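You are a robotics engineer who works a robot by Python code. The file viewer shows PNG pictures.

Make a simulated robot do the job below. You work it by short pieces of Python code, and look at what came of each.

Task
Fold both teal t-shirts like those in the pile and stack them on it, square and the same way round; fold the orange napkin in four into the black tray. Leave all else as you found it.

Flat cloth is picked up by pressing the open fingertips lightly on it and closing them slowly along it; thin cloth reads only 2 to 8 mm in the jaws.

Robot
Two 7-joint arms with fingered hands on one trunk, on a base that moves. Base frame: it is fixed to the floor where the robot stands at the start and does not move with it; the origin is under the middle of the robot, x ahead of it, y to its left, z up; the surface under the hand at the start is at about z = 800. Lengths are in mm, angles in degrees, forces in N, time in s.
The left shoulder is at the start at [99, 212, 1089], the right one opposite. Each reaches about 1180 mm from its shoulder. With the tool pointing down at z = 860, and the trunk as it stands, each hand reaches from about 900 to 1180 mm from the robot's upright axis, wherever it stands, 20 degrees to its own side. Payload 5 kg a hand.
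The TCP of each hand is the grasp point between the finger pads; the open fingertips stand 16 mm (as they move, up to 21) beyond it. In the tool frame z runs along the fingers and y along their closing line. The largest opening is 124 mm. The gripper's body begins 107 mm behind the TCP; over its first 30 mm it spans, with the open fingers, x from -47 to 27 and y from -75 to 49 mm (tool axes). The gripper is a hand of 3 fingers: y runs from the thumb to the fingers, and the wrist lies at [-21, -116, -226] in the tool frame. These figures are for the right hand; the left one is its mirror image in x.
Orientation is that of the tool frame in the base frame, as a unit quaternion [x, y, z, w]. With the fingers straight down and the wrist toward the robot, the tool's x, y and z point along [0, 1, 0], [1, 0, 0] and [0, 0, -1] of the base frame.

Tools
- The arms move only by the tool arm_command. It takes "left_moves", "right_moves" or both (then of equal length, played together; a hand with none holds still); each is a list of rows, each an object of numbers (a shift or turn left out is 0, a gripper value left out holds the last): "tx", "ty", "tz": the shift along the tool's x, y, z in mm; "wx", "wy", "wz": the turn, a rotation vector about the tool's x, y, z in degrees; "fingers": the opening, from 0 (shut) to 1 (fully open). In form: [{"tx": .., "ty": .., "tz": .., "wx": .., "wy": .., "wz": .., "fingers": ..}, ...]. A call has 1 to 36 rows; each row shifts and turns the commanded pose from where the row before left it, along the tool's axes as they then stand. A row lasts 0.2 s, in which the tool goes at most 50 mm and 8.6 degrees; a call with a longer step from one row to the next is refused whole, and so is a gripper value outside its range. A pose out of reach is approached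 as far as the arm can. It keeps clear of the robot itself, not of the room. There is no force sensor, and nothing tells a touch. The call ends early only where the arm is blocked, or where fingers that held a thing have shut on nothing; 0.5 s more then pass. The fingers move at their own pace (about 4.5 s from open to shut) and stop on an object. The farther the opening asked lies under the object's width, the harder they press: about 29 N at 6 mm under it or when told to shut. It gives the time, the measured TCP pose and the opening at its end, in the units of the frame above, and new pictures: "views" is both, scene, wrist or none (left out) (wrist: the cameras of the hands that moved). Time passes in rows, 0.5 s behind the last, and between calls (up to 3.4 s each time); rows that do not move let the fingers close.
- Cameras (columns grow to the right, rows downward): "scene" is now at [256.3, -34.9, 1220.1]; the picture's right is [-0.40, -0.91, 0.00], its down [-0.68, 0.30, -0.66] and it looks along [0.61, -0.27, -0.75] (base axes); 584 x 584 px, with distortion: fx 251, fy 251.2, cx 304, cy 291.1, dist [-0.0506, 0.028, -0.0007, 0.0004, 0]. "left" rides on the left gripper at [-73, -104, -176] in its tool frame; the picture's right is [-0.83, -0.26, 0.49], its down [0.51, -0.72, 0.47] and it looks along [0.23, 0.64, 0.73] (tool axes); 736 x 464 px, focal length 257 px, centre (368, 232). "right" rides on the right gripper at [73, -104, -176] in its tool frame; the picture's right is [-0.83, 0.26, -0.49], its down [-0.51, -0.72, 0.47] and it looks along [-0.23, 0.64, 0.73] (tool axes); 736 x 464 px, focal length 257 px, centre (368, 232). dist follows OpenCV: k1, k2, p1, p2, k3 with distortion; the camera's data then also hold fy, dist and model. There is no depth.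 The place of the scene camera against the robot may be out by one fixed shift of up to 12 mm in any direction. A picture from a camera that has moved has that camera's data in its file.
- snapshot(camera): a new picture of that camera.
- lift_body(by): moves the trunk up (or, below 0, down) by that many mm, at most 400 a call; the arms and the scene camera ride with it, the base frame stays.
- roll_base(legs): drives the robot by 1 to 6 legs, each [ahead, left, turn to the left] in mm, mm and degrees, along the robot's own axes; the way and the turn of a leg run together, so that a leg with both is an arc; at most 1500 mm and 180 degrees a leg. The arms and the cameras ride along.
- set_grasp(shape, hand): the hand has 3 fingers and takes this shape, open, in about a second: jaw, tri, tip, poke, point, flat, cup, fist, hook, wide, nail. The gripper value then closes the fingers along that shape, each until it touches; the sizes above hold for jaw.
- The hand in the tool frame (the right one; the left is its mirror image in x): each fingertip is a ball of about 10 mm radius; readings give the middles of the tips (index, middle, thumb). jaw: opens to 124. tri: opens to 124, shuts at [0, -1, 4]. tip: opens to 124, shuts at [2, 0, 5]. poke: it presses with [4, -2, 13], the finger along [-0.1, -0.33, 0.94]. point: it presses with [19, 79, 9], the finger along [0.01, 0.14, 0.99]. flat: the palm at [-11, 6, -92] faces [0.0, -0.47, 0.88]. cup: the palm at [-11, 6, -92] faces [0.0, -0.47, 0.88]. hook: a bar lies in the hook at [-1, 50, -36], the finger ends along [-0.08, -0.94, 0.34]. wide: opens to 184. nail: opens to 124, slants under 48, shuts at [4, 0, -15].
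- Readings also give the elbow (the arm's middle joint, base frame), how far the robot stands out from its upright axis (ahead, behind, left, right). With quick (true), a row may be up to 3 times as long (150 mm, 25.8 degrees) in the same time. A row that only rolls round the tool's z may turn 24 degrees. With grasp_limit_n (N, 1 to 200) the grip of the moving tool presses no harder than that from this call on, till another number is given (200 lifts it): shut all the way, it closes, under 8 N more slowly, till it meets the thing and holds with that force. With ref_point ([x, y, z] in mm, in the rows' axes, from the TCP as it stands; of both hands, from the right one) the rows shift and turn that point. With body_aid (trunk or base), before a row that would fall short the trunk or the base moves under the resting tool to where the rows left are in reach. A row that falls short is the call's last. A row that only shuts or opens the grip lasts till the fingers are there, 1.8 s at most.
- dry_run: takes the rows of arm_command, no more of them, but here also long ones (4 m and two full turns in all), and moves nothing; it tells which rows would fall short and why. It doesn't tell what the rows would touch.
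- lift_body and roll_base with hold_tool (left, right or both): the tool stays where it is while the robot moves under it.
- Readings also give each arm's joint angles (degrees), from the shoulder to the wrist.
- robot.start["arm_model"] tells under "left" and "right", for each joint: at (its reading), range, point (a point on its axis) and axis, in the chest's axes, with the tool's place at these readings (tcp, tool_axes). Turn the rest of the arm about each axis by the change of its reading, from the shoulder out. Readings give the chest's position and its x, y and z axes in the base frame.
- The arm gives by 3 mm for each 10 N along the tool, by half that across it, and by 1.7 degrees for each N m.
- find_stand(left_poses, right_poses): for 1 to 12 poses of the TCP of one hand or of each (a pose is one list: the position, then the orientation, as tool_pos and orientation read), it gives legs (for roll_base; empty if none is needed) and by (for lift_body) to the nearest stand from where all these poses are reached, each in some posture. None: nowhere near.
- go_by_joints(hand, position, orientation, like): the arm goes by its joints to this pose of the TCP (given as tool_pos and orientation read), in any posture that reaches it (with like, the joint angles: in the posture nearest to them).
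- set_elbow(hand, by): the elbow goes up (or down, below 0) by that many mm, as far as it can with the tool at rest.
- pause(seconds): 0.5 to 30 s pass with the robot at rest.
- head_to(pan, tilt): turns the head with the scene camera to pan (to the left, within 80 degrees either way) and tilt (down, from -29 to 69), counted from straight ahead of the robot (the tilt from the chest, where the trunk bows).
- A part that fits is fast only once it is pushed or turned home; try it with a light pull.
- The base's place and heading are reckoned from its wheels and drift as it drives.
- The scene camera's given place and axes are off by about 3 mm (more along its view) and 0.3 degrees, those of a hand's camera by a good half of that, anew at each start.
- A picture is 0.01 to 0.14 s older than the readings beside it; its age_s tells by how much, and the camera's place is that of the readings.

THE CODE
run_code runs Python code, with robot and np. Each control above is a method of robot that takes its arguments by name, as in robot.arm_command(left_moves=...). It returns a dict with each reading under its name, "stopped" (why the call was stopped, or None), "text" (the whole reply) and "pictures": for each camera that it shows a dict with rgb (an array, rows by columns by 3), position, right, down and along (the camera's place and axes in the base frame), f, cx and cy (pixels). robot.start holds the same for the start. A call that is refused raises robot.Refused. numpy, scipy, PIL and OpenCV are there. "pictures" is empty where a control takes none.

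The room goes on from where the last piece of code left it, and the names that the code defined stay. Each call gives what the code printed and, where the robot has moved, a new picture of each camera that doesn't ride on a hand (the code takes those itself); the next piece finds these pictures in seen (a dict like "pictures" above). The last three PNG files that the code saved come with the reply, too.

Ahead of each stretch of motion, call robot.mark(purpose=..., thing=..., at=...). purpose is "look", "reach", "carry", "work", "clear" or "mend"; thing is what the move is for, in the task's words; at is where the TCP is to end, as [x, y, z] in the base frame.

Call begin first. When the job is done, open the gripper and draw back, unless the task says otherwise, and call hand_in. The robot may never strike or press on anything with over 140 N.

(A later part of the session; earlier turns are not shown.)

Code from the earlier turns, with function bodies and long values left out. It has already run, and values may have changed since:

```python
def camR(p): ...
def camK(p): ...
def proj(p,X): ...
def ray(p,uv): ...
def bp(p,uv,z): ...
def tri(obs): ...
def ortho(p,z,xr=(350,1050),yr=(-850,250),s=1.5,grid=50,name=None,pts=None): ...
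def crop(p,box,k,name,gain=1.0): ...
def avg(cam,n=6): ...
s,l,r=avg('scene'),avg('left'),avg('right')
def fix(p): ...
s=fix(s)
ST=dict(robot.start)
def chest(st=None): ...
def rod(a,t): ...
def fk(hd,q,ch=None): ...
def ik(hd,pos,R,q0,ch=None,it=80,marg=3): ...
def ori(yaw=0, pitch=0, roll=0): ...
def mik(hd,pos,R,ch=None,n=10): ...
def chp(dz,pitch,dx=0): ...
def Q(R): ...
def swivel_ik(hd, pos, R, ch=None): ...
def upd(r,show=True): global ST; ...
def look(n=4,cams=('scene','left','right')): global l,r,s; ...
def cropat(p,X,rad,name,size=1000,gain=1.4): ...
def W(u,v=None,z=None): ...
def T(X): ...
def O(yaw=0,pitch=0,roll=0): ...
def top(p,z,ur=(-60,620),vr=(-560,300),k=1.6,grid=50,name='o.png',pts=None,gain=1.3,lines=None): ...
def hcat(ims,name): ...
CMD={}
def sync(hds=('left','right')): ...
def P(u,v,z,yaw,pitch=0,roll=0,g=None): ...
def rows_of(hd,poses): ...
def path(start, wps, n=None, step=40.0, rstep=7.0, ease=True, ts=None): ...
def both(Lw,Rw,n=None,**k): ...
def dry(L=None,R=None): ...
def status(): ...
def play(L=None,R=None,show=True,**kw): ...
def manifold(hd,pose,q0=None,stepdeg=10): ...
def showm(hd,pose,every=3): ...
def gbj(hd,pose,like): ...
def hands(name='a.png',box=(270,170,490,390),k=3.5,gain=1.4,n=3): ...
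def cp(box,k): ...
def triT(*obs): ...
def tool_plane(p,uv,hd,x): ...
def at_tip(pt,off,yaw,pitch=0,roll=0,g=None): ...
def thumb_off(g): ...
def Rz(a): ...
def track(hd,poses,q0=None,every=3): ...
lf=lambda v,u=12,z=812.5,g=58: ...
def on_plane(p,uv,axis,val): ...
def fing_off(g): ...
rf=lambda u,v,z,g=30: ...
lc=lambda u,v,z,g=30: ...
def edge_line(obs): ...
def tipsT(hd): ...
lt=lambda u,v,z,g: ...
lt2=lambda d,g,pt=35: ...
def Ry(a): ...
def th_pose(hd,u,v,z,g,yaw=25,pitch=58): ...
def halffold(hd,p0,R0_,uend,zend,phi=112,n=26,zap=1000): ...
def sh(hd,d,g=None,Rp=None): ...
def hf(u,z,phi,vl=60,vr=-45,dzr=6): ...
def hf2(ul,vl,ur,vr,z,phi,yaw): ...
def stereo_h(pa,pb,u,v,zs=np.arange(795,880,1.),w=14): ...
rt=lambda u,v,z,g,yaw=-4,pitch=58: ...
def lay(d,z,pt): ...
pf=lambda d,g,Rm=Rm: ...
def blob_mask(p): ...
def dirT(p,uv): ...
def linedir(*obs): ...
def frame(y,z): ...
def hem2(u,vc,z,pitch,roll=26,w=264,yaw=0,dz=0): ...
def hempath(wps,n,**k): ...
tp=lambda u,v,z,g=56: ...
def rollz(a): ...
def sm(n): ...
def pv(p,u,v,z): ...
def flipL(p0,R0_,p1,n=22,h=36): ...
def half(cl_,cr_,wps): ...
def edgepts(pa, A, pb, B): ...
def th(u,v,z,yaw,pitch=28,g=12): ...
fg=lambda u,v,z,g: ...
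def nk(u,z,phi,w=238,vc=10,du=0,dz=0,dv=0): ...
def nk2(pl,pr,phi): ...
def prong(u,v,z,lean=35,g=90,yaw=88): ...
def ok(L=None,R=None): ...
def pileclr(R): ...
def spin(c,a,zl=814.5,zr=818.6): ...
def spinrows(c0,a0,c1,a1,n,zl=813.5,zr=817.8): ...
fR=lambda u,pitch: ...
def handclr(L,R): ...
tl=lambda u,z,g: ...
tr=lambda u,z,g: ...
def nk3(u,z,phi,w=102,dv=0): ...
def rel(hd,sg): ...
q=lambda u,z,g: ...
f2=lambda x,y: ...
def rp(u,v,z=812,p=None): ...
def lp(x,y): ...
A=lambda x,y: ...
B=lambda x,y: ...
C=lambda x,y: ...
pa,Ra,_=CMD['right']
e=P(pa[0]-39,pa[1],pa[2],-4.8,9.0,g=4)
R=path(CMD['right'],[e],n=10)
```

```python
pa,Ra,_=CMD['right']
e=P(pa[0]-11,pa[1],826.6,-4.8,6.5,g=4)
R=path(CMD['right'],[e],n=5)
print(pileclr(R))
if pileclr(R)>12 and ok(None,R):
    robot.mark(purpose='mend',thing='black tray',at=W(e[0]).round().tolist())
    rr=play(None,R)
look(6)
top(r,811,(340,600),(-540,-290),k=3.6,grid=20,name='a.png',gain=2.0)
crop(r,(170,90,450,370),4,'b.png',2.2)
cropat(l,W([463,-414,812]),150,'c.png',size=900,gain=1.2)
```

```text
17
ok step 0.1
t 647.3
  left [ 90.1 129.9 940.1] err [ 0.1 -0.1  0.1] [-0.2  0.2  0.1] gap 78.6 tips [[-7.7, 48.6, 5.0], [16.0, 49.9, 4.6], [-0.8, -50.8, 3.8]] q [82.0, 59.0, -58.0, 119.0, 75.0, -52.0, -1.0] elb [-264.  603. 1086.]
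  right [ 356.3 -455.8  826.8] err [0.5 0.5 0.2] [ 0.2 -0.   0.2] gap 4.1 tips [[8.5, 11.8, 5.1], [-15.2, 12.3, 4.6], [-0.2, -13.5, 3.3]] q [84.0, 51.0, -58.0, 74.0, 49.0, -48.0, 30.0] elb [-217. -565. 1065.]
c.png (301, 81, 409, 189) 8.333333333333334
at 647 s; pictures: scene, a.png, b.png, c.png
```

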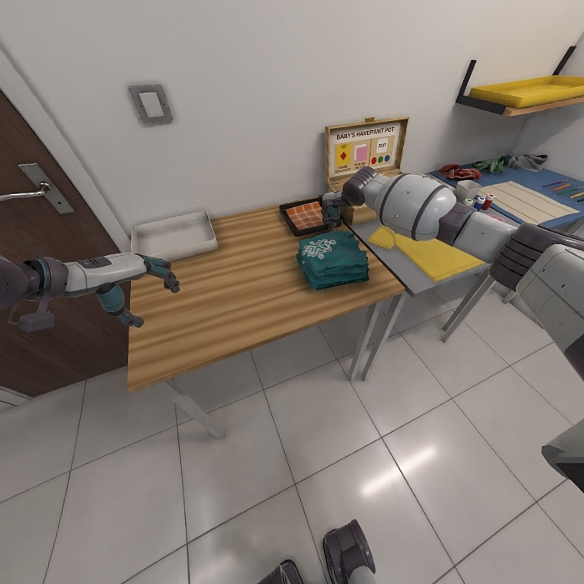

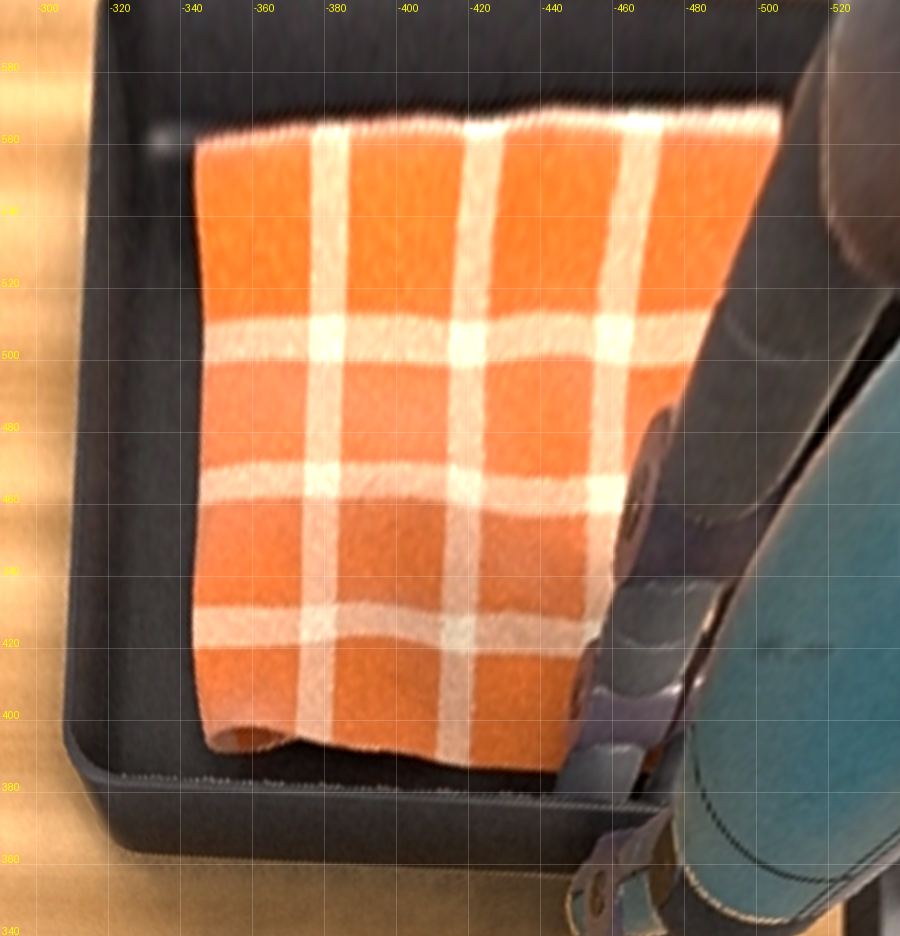

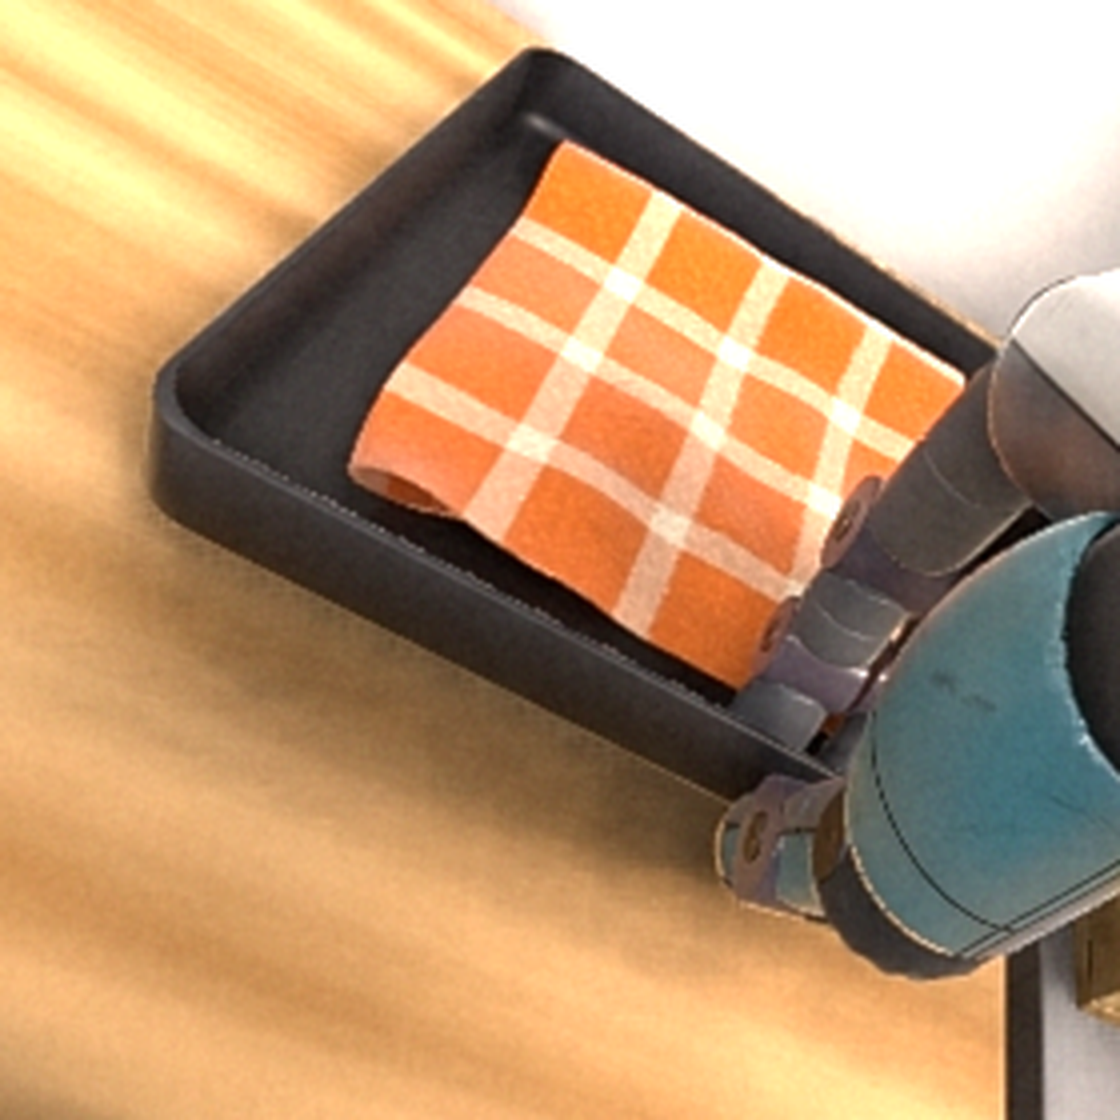

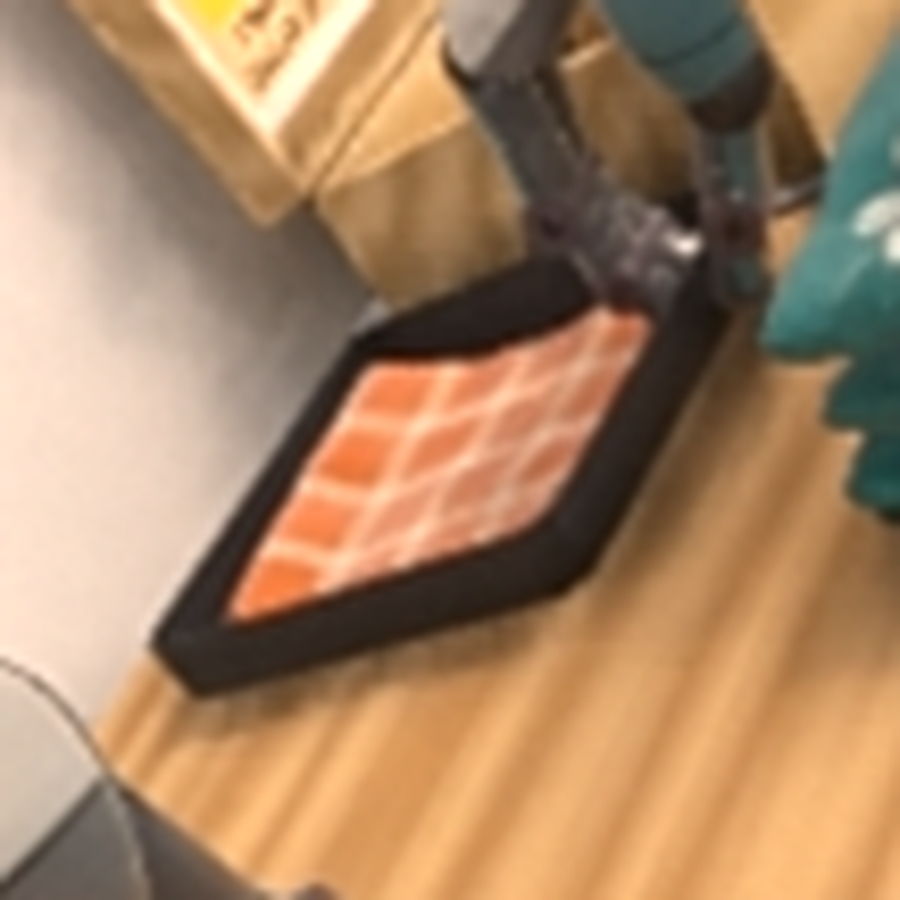

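```python
pa,Ra,_=CMD['right']
R=[(pa,Ra,16),(pa+[0,0,1],Ra,16),(pa+[0,0,5],Ra,16),(pa+[0,0,14],Ra,16),(pa+[0,0,25],Ra,16)]
h=th(390,-456,846,-3,11,g=4)
w=(pa+[12,0,33],ori(-4.5,8),4)
R+=path(R[-1],[w,h],n=6)
print(pileclr(R))
if ok(None,R):
    robot.mark(purpose='reach',thing='orange napkin',at=W(h[0]).round().tolist())
    rr=play(None,R)
look(6)
top(r,811,(340,600),(-540,-290),k=3.6,grid=20,name='a.png',gain=2.0)
crop(r,(170,140,490,444),3.4,'b.png',2.0)
cropat(l,W([463,-414,812]),150,'c.png',size=900,gain=1.2)
```

```text
17
ok step 0.22
t 650.5
  left [ 90.  129.9 940.2] err [ 0.  -0.1  0.2] [-0.2  0.2  0.1] gap 78.6 tips [[-7.7, 48.6, 5.0], [16.0, 49.9, 4.6], [-0.8, -50.8, 3.8]] q [82.0, 59.0, -58.0, 119.0, 75.0, -52.0, -1.0] elb [-264.  603. 1086.]
  right [ 401.9 -457.   851.9] err [-0.1 -0.3 -0.5] [-0.2  0.3 -0.2] gap 5.4 tips [[8.5, 8.5, 4.7], [-15.2, 10.0, 4.1], [-0.3, -9.2, 1.5]] q [86.0, 47.0, -56.0, 67.0, 49.0, -45.0, 24.0] elb [-191. -542. 1066.]
c.png (301, 81, 409, 189) 8.333333333333334
at 650 s; pictures: scene, a.png, b.png, c.png
```

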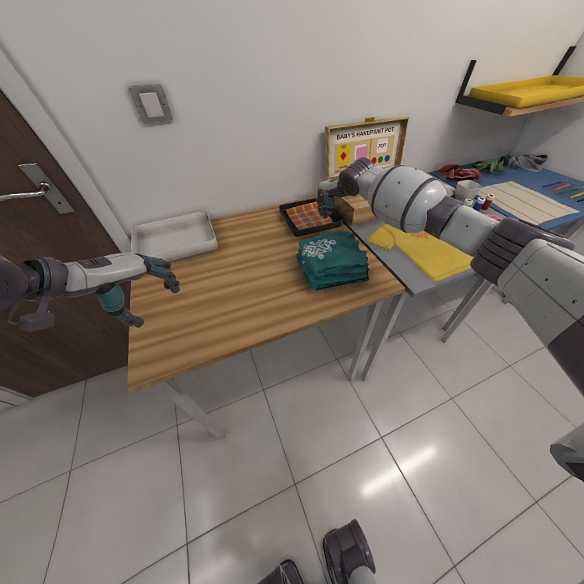

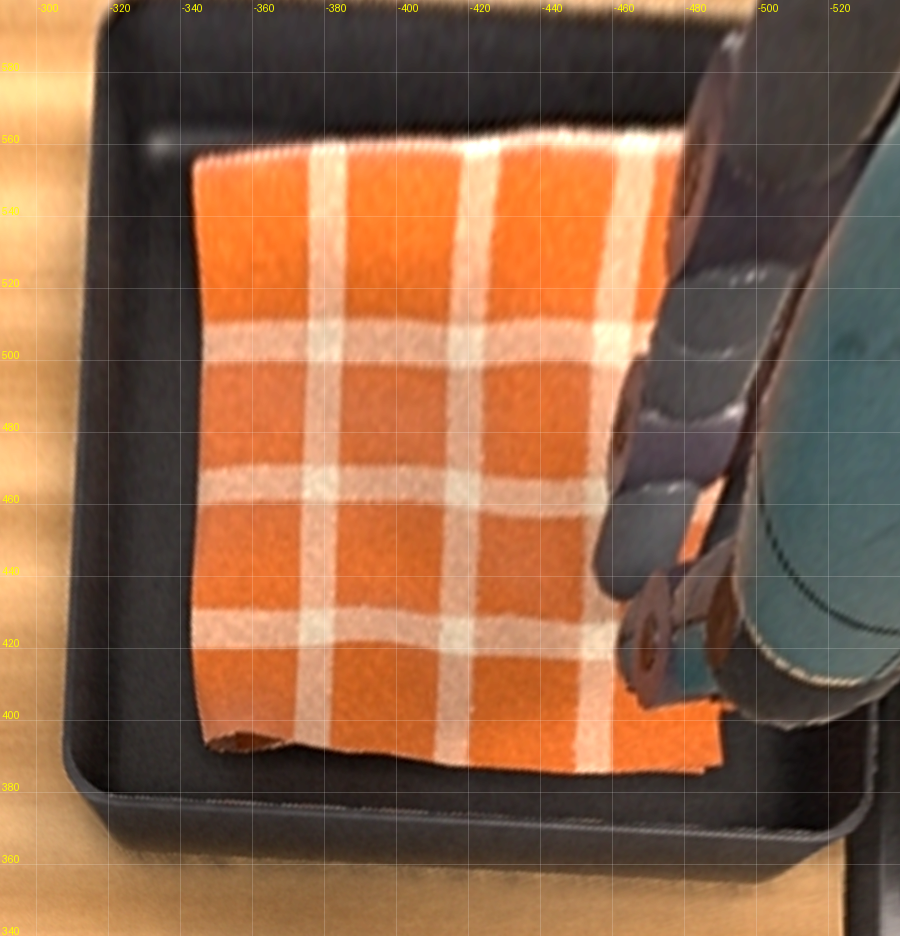

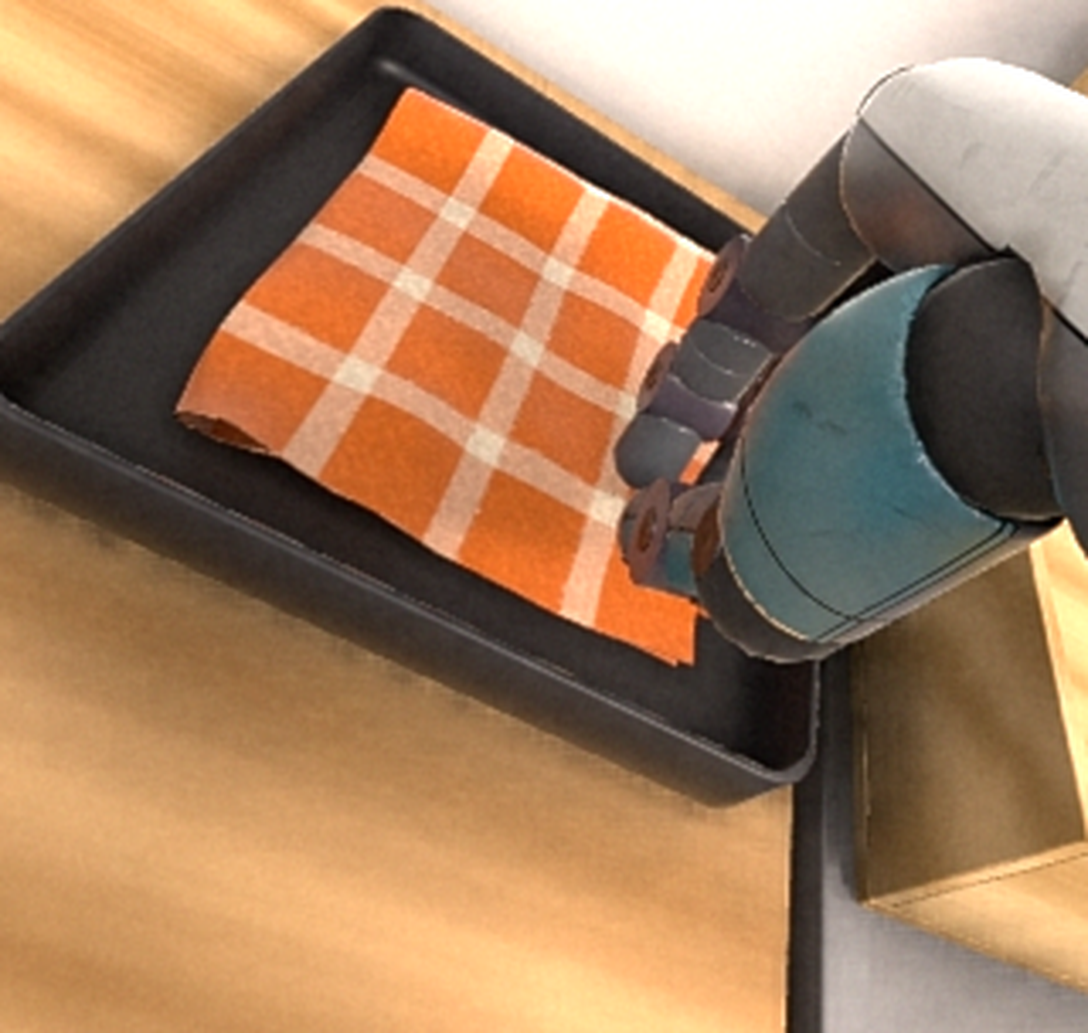

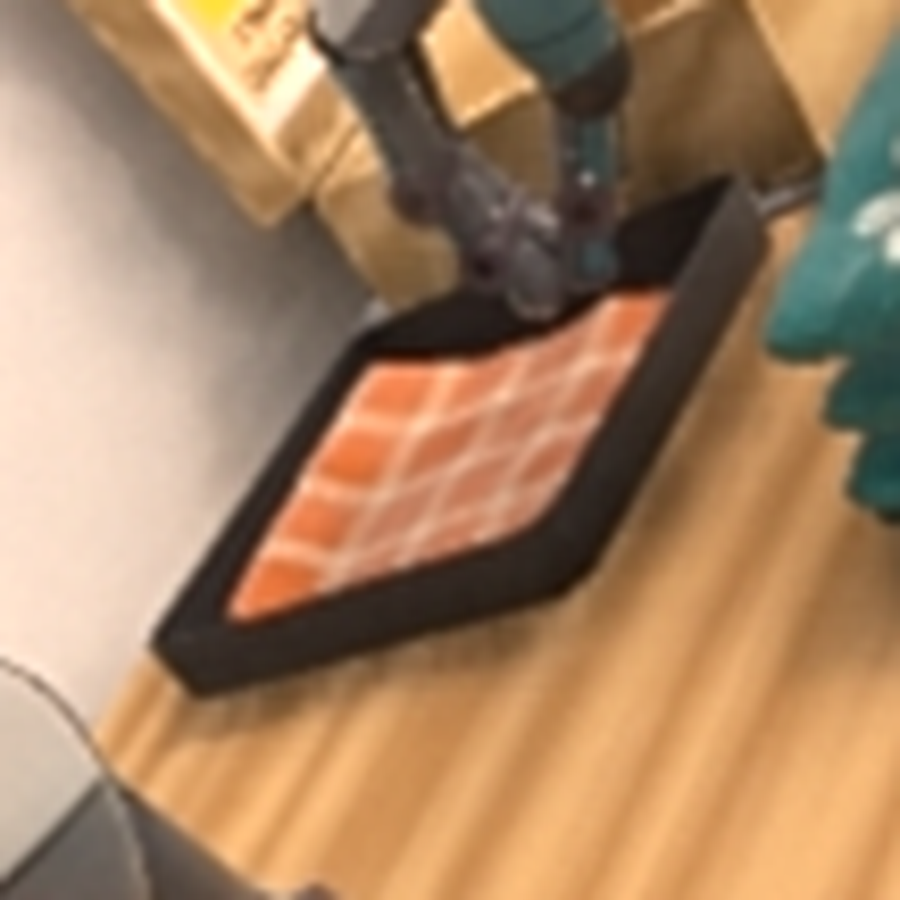

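```python
b=th(390.5,-456,819.5,-3,10,g=12)
R=path(CMD['right'],[b],n=7)+[b]
c=th(406,-457.5,819.8,-3,10,g=12)
R2=path(b,[c],n=7)
print(pileclr(R+R2))
if ok(None,R+R2):
    robot.mark(purpose='reach',thing='orange napkin',at=W(b[0]).round().tolist())
    rr=play(None,R)
    ez=(T(ST['right_tool_pos'])-CMD['right'][0])[2]
    if not rr['stopped'] and 0.7<ez<4.5 and ST['right_finger_gap']<16:
        robot.mark(purpose='work',thing='orange napkin',at=W(c[0]).round().tolist())
        rr=play(None,R2)
look(6)
top(r,811,(340,600),(-540,-290),k=3.6,grid=20,name='a.png',gain=2.0)
crop(r,(170,140,490,444),3.4,'b.png',2.0)
cropat(l,W([463,-414,812]),150,'c.png',size=900,gain=1.2)
```

```text
46
ok step 0.09
t 652.5
  left [ 89.6 130.1 940.3] err [-0.4  0.1  0.3] [-0.2  0.2  0.1] gap 78.6 tips [[-7.7, 48.6, 5.0], [16.0, 49.9, 4.6], [-0.8, -50.8, 3.8]] q [82.0, 58.0, -58.0, 119.0, 75.0, -52.0, -1.0] elb [-264.  603. 1086.]
  right [ 406.4 -456.   829.3] err [-0.1  0.8  2.9] [ 0.  -0.2 -0. ] gap 12.1 tips [[7.8, 15.3, 5.1], [-15.2, 14.7, 5.5], [0.0, -16.4, 3.5]] q [86.0, 46.0, -58.0, 64.0, 50.0, -43.0, 23.0] elb [-186. -534. 1061.]
t 654.3
  left [ 89.7 130.2 940.3] err [-0.3  0.2  0.3] [-0.2  0.2  0.1] gap 78.6 tips [[-7.7, 48.6, 5.0], [16.0, 49.9, 4.6], [-0.8, -50.8, 3.8]] q [82.0, 58.0, -58.0, 119.0, 75.0, -52.0, -1.0] elb [-264.  603. 1086.]
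  right [ 421.9 -458.1  830. ] err [-0.1  0.2  3.3] [ 0.1 -0.2 -0. ] gap 12.6 tips [[7.8, 15.3, 5.1], [-15.2, 14.7, 5.5], [0.8, -18.1, 4.4]] q [87.0, 44.0, -58.0, 60.0, 52.0, -42.0, 21.0] elb [-172. -521. 1063.]
c.png (301, 81, 409, 189) 8.333333333333334
at 654 s; pictures: scene, a.png, b.png, c.png
```

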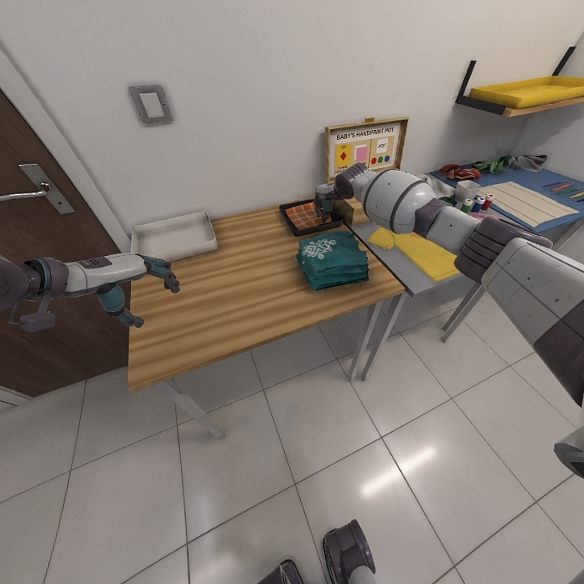

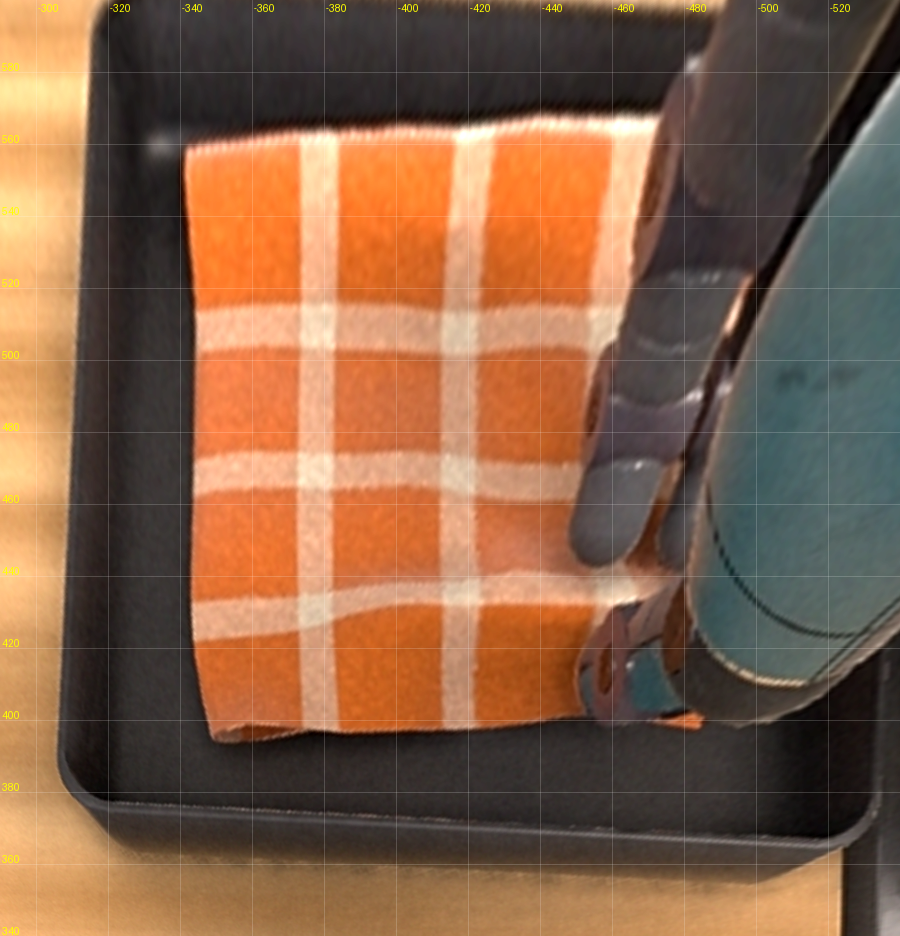

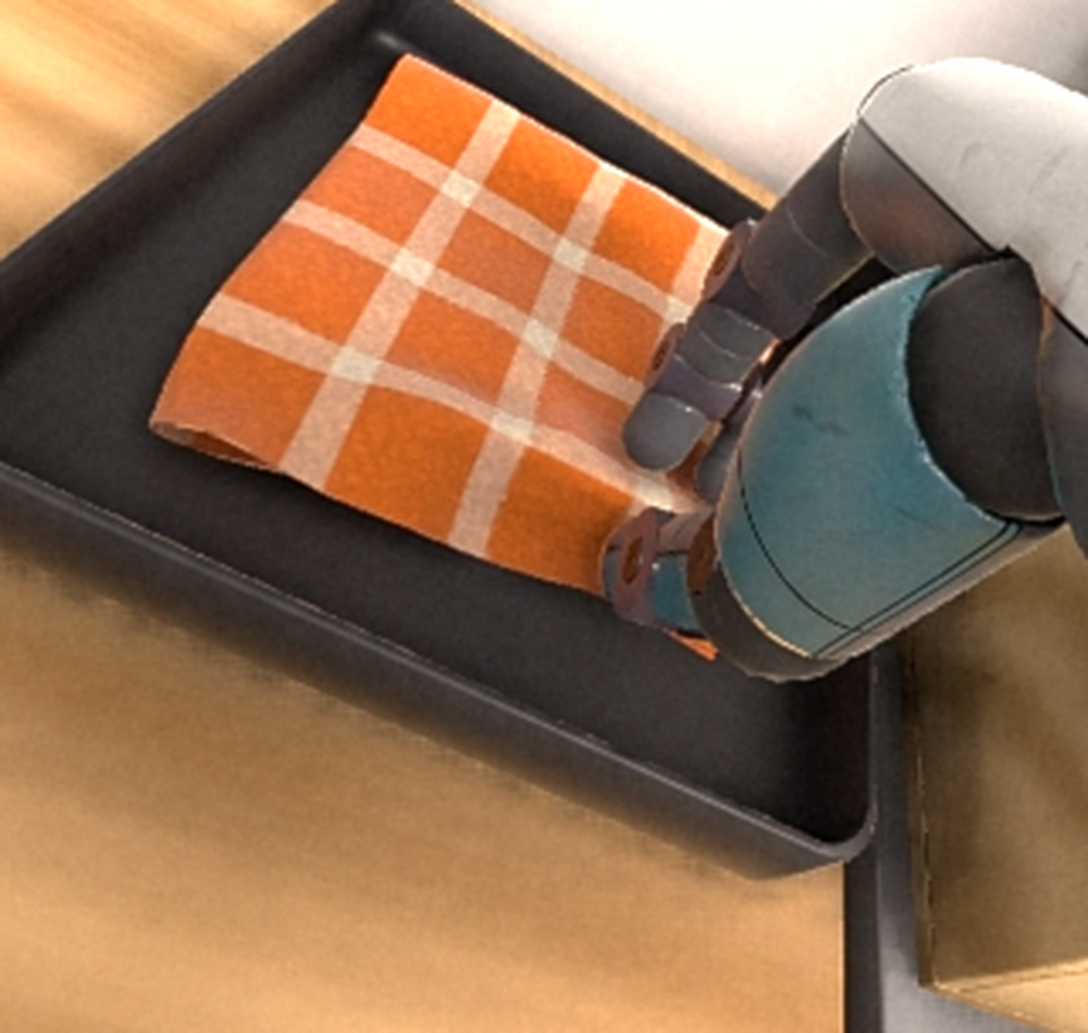

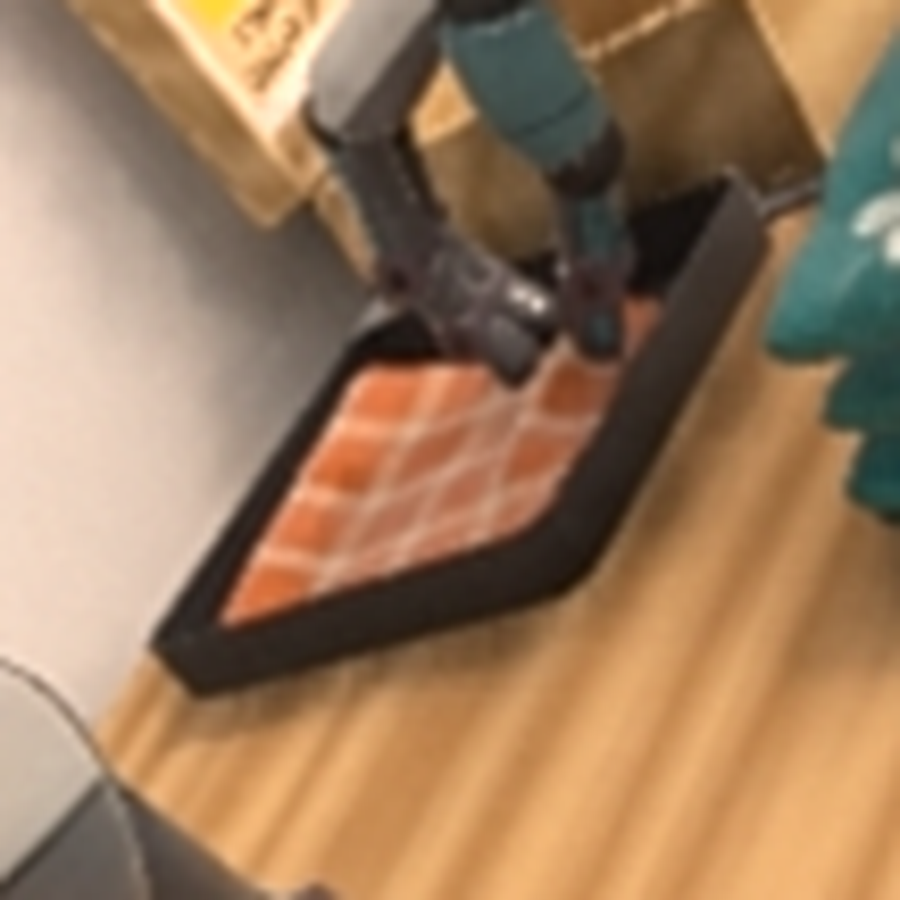

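```python
R=[]
for i,g in enumerate([16,20,24,28,32,36,40,44,48,52]):
    R.append(th(406+0.7*(i+1),-457.5,819.8,-3,np.degrees(np.arcsin(5.2/(g+22))),g=g))
if ok(None,R):
    robot.mark(purpose='work',thing='orange napkin',at=W(R[-1][0]).round().tolist())
    rr=play(None,R)
look(6)
top(r,811,(340,600),(-540,-290),k=3.6,grid=20,name='a.png',gain=2.0)
crop(r,(170,140,490,444),3.4,'b.png',2.0)
cropat(l,W([463,-414,812]),150,'c.png',size=900,gain=1.2)
```

```text
ok step 0.25
t 656.8
  left [ 89.6 130.2 940.5] err [-0.4  0.2  0.5] [-0.   0.1  0.2] gap 78.6 tips [[-7.7, 48.6, 5.0], [16.0, 49.9, 4.6], [-0.8, -50.8, 3.8]] q [82.0, 58.0, -58.0, 119.0, 75.0, -52.0, -1.0] elb [-264.  603. 1086.]
  right [ 449.1 -459.4  829.1] err [-0.5  0.   2.7] [0.2 0.2 0.1] gap 55.4 tips [[9.7, 35.2, 4.9], [-16.0, 36.6, 4.9], [0.7, -42.6, 4.0]] q [93.0, 36.0, -57.0, 45.0, 58.0, -47.0, 9.0] elb [-123. -472. 1080.]
c.png (301, 81, 409, 189) 8.333333333333334
at 657 s; pictures: scene, a.png, b.png, c.png
```

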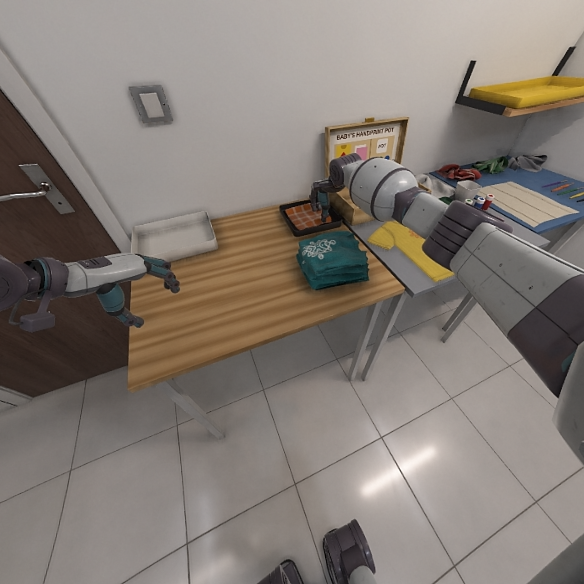

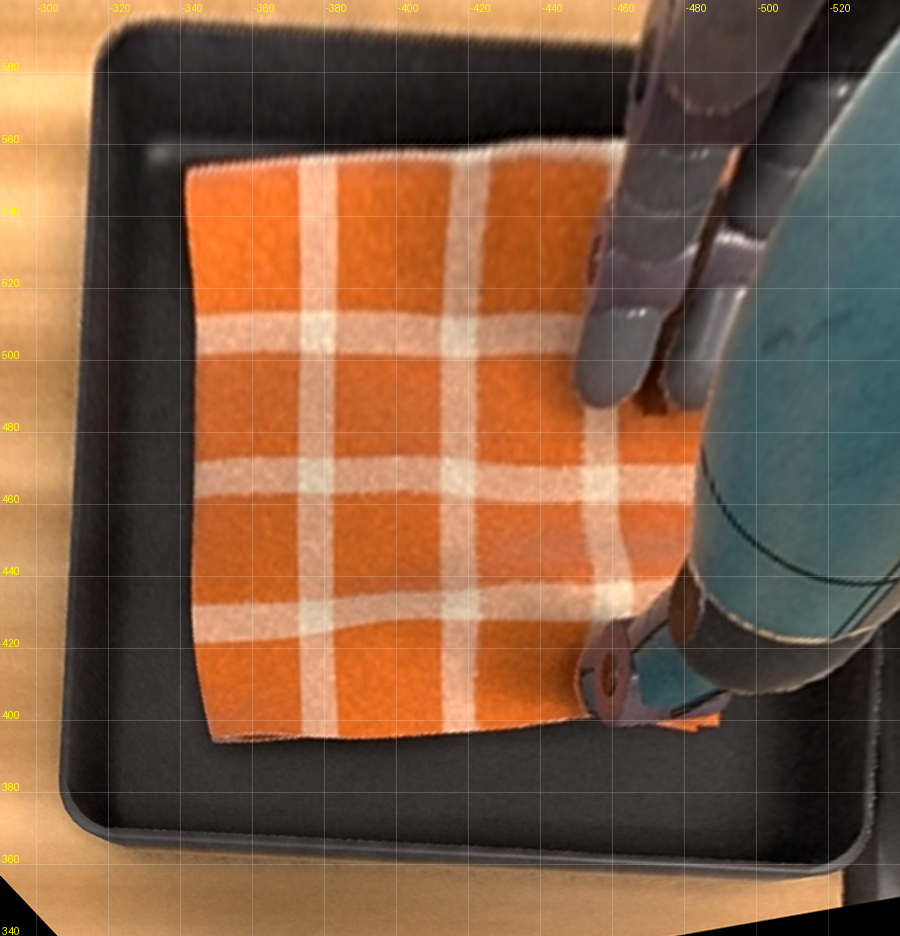

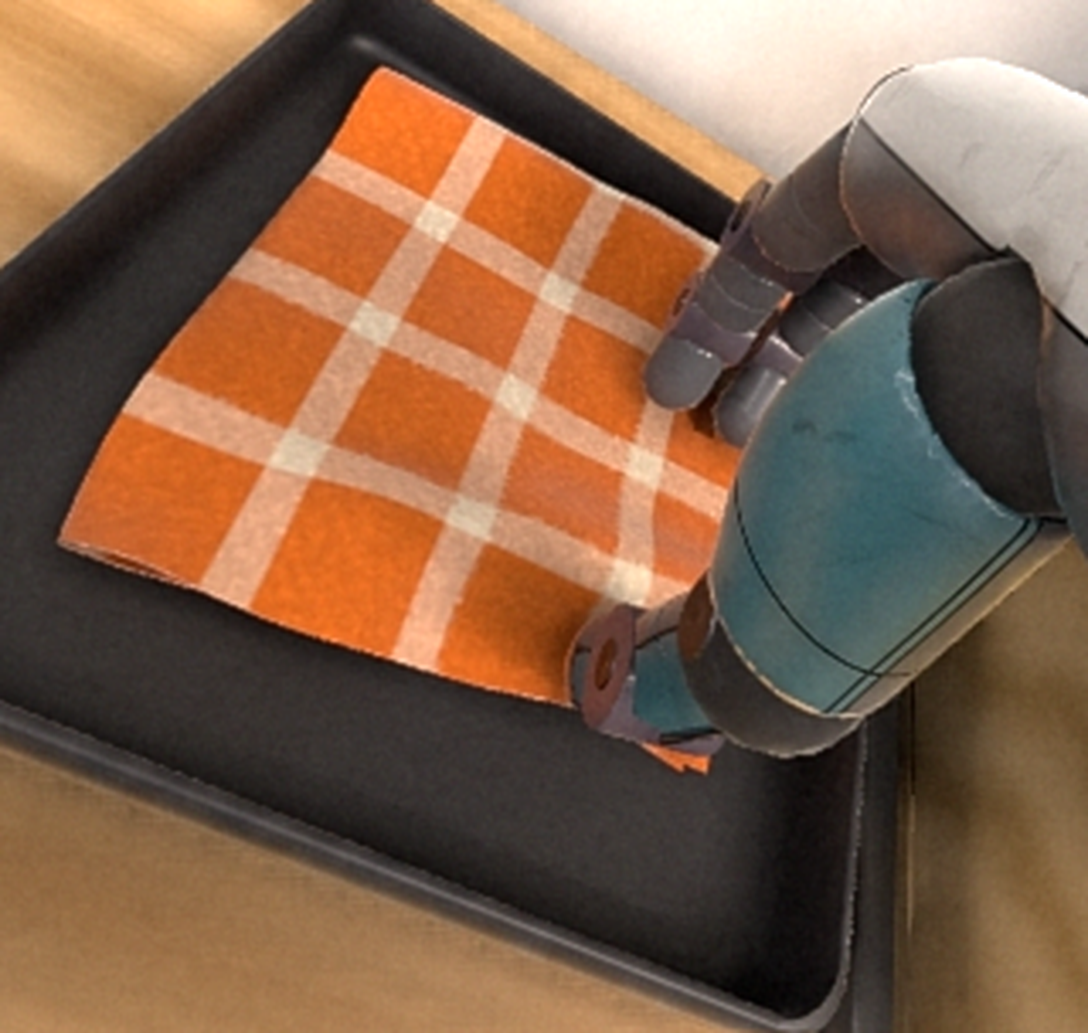

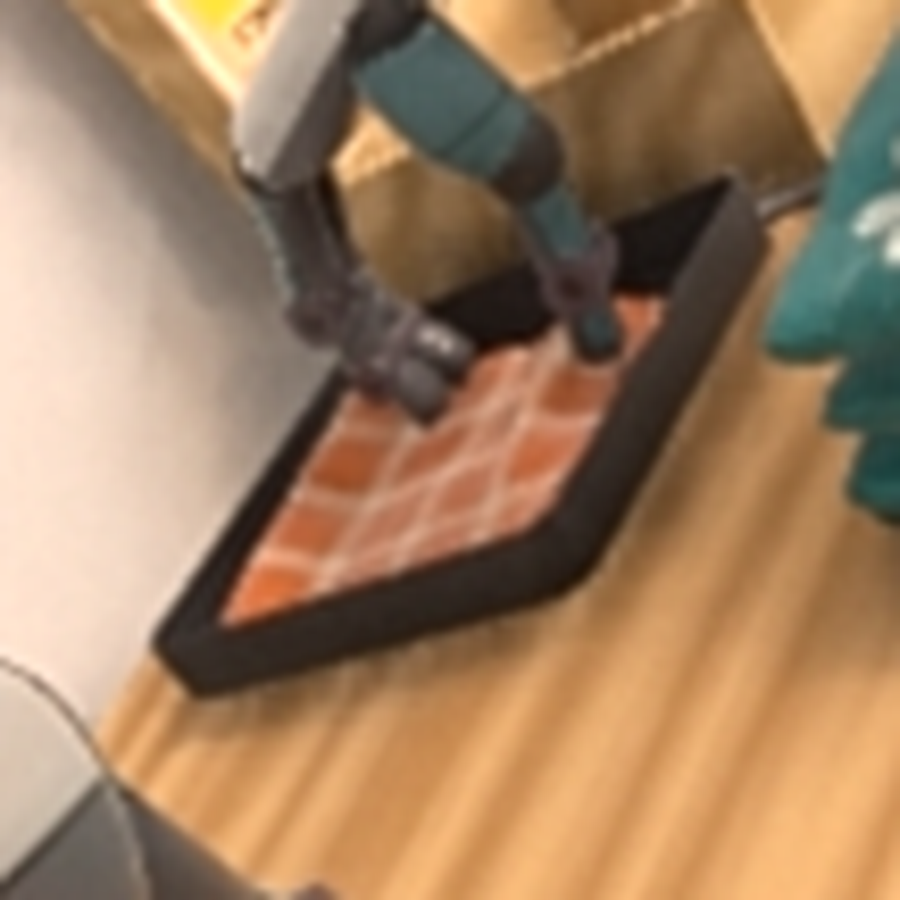

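```python
R=[th(414,-457.5,822.0,-3,5,g=52),th(415.5,-457.5,824.0,-3,6,g=52),th(418,-457.5,825.0,-3,7,g=52),th(421,-457.5,825.3,-3,8,g=52),th(425,-457.5,825.3,-3,9,g=52),th(429,-457.5,825.3,-3,10,g=52),th(433,-457.5,825.3,-3,11,g=52),th(436,-457.5,825.3,-3,12,g=52)]
print(pileclr(R))
if ok(None,R):
    robot.mark(purpose='work',thing='orange napkin',at=W(R[-1][0]).round().tolist())
    rr=play(None,R)
look(6)
top(r,811,(340,600),(-540,-290),k=3.6,grid=20,name='a.png',gain=2.0)
crop(r,(170,140,490,444),3.4,'b.png',2.0)
cropat(l,W([463,-414,812]),150,'c.png',size=900,gain=1.2)
```

```text
78
ok step 0.12
t 658.9
  left [ 90.1 130.  940.1] err [ 0.1 -0.   0.1] [-0.2  0.2  0.1] gap 78.6 tips [[-7.7, 48.6, 5.0], [16.0, 49.9, 4.6], [-0.8, -50.8, 3.8]] q [82.0, 58.0, -58.0, 119.0, 75.0, -52.0, -1.0] elb [-264.  603. 1086.]
  right [ 471.  -459.1  837.4] err [-0.4  0.2  0.5] [0.1 0.1 0.1] gap 51.8 tips [[9.7, 35.2, 4.9], [-16.0, 36.6, 4.9], [-0.4, -36.6, 4.3]] q [91.0, 37.0, -56.0, 47.0, 54.0, -39.0, 12.0] elb [-131. -476. 1070.]
c.png (301, 81, 409, 189) 8.333333333333334
at 659 s; pictures: scene, a.png, b.png, c.png
```

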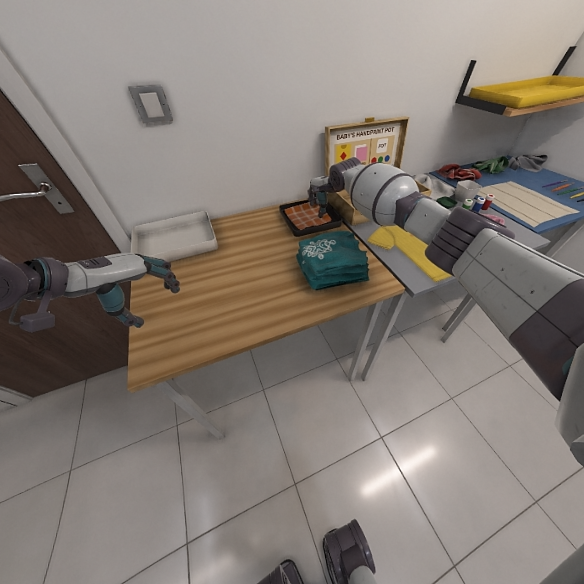

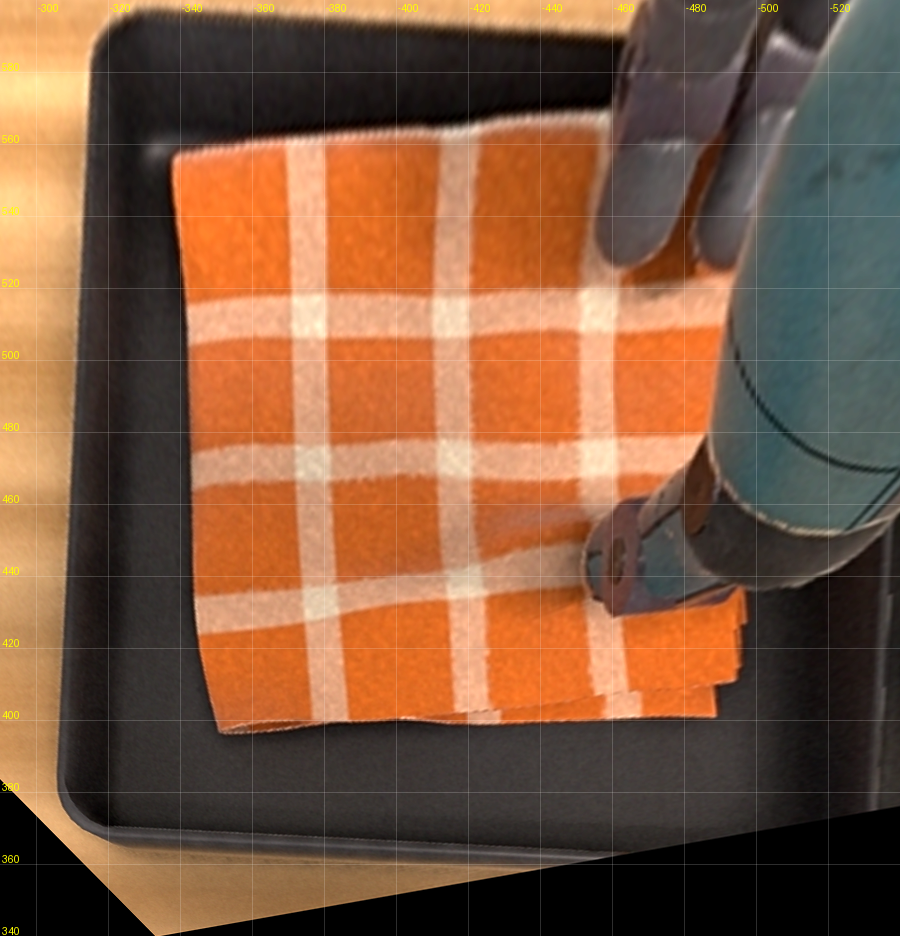

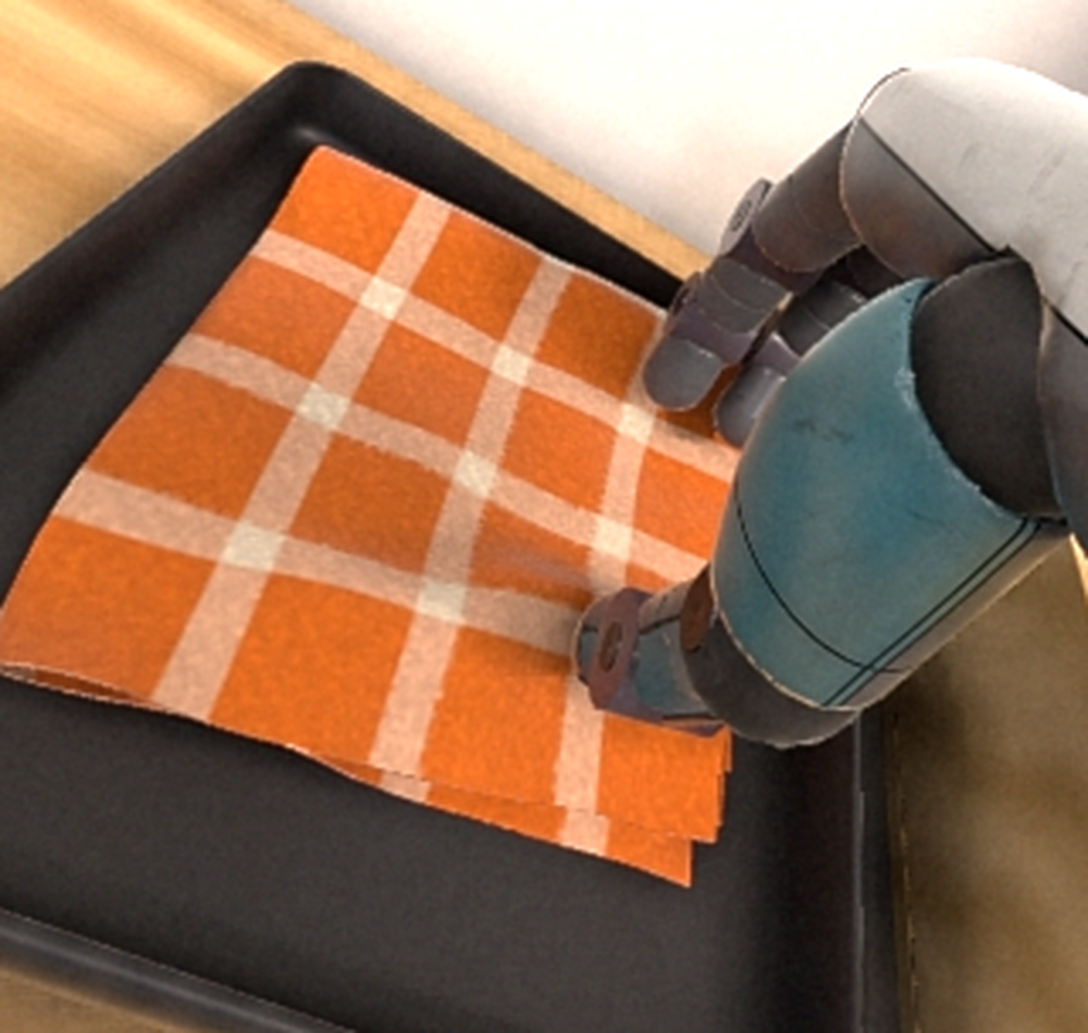

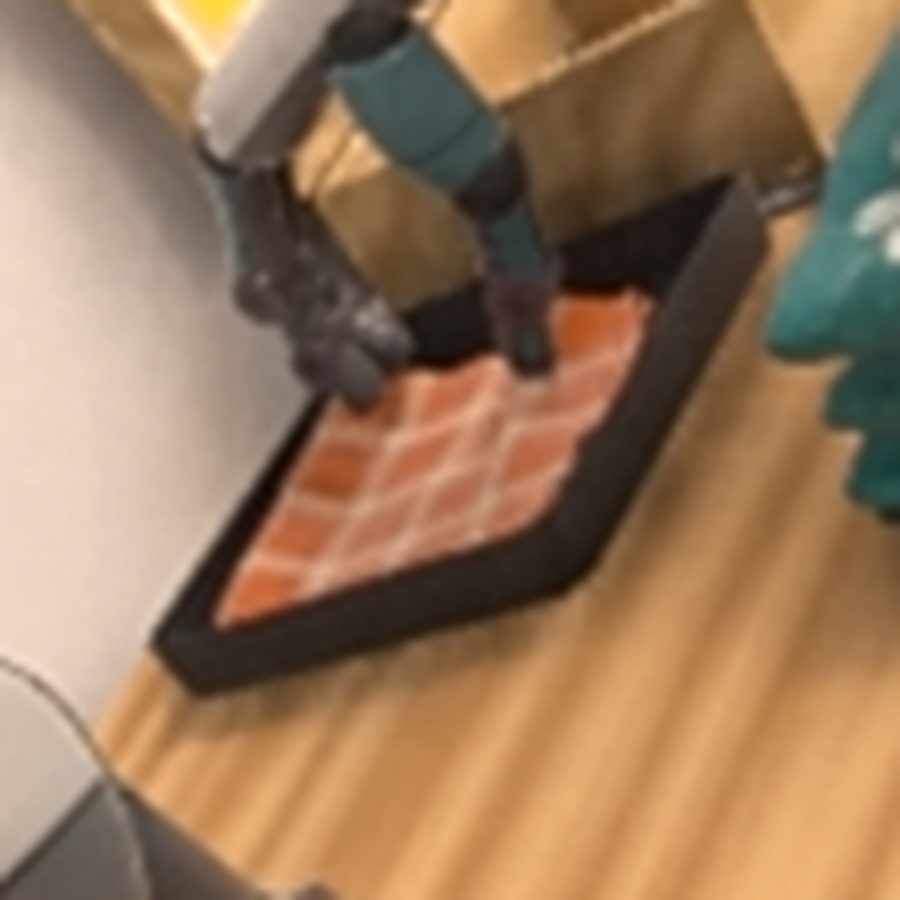

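```python
R=[]
for i,u in enumerate([440,446,453,460,467,474,481,487]):
    R.append(th(u,-456,826.3,-3,12+1.2*(i+1),g=52))
print(pileclr(R), R[-1][0], R[-1][0]+R[-1][1]@np.array([0,37,5]))
if ok(None,R):
    robot.mark(purpose='work',thing='orange napkin',at=W(R[-1][0]).round().tolist())
    rr=play(None,R)
look(6)
top(r,811,(340,600),(-540,-290),k=3.6,grid=20,name='a.png',gain=2.0)
crop(r,(140,140,490,464),3.2,'b.png',2.0)
cropat(l,W([463,-414,812]),150,'c.png',size=900,gain=1.2)
```

```text
70 [ 519.8841034  -457.72338283  843.63971439] [ 556.07678726 -459.62016102  852.61144041]
ok step 0.14
t 661.0
  left [ 90.1 129.9 940.1] err [ 0.1 -0.1  0.1] [-0.2  0.2  0.1] gap 78.6 tips [[-7.7, 48.6, 5.0], [16.0, 49.9, 4.6], [-0.8, -50.8, 3.8]] q [82.0, 59.0, -58.0, 119.0, 75.0, -52.0, -1.0] elb [-264.  603. 1086.]
  right [ 519.2 -457.4  843.6] err [-0.7  0.3 -0. ] [-0.   0.2 -0.2] gap 51.8 tips [[9.7, 35.2, 4.9], [-16.0, 36.6, 4.9], [-0.4, -36.6, 4.3]] q [92.0, 33.0, -57.0, 39.0, 54.0, -27.0, 10.0] elb [-110. -445. 1070.]
c.png (301, 81, 409, 189) 8.333333333333334
at 661 s; pictures: scene, a.png, b.png, c.png
```

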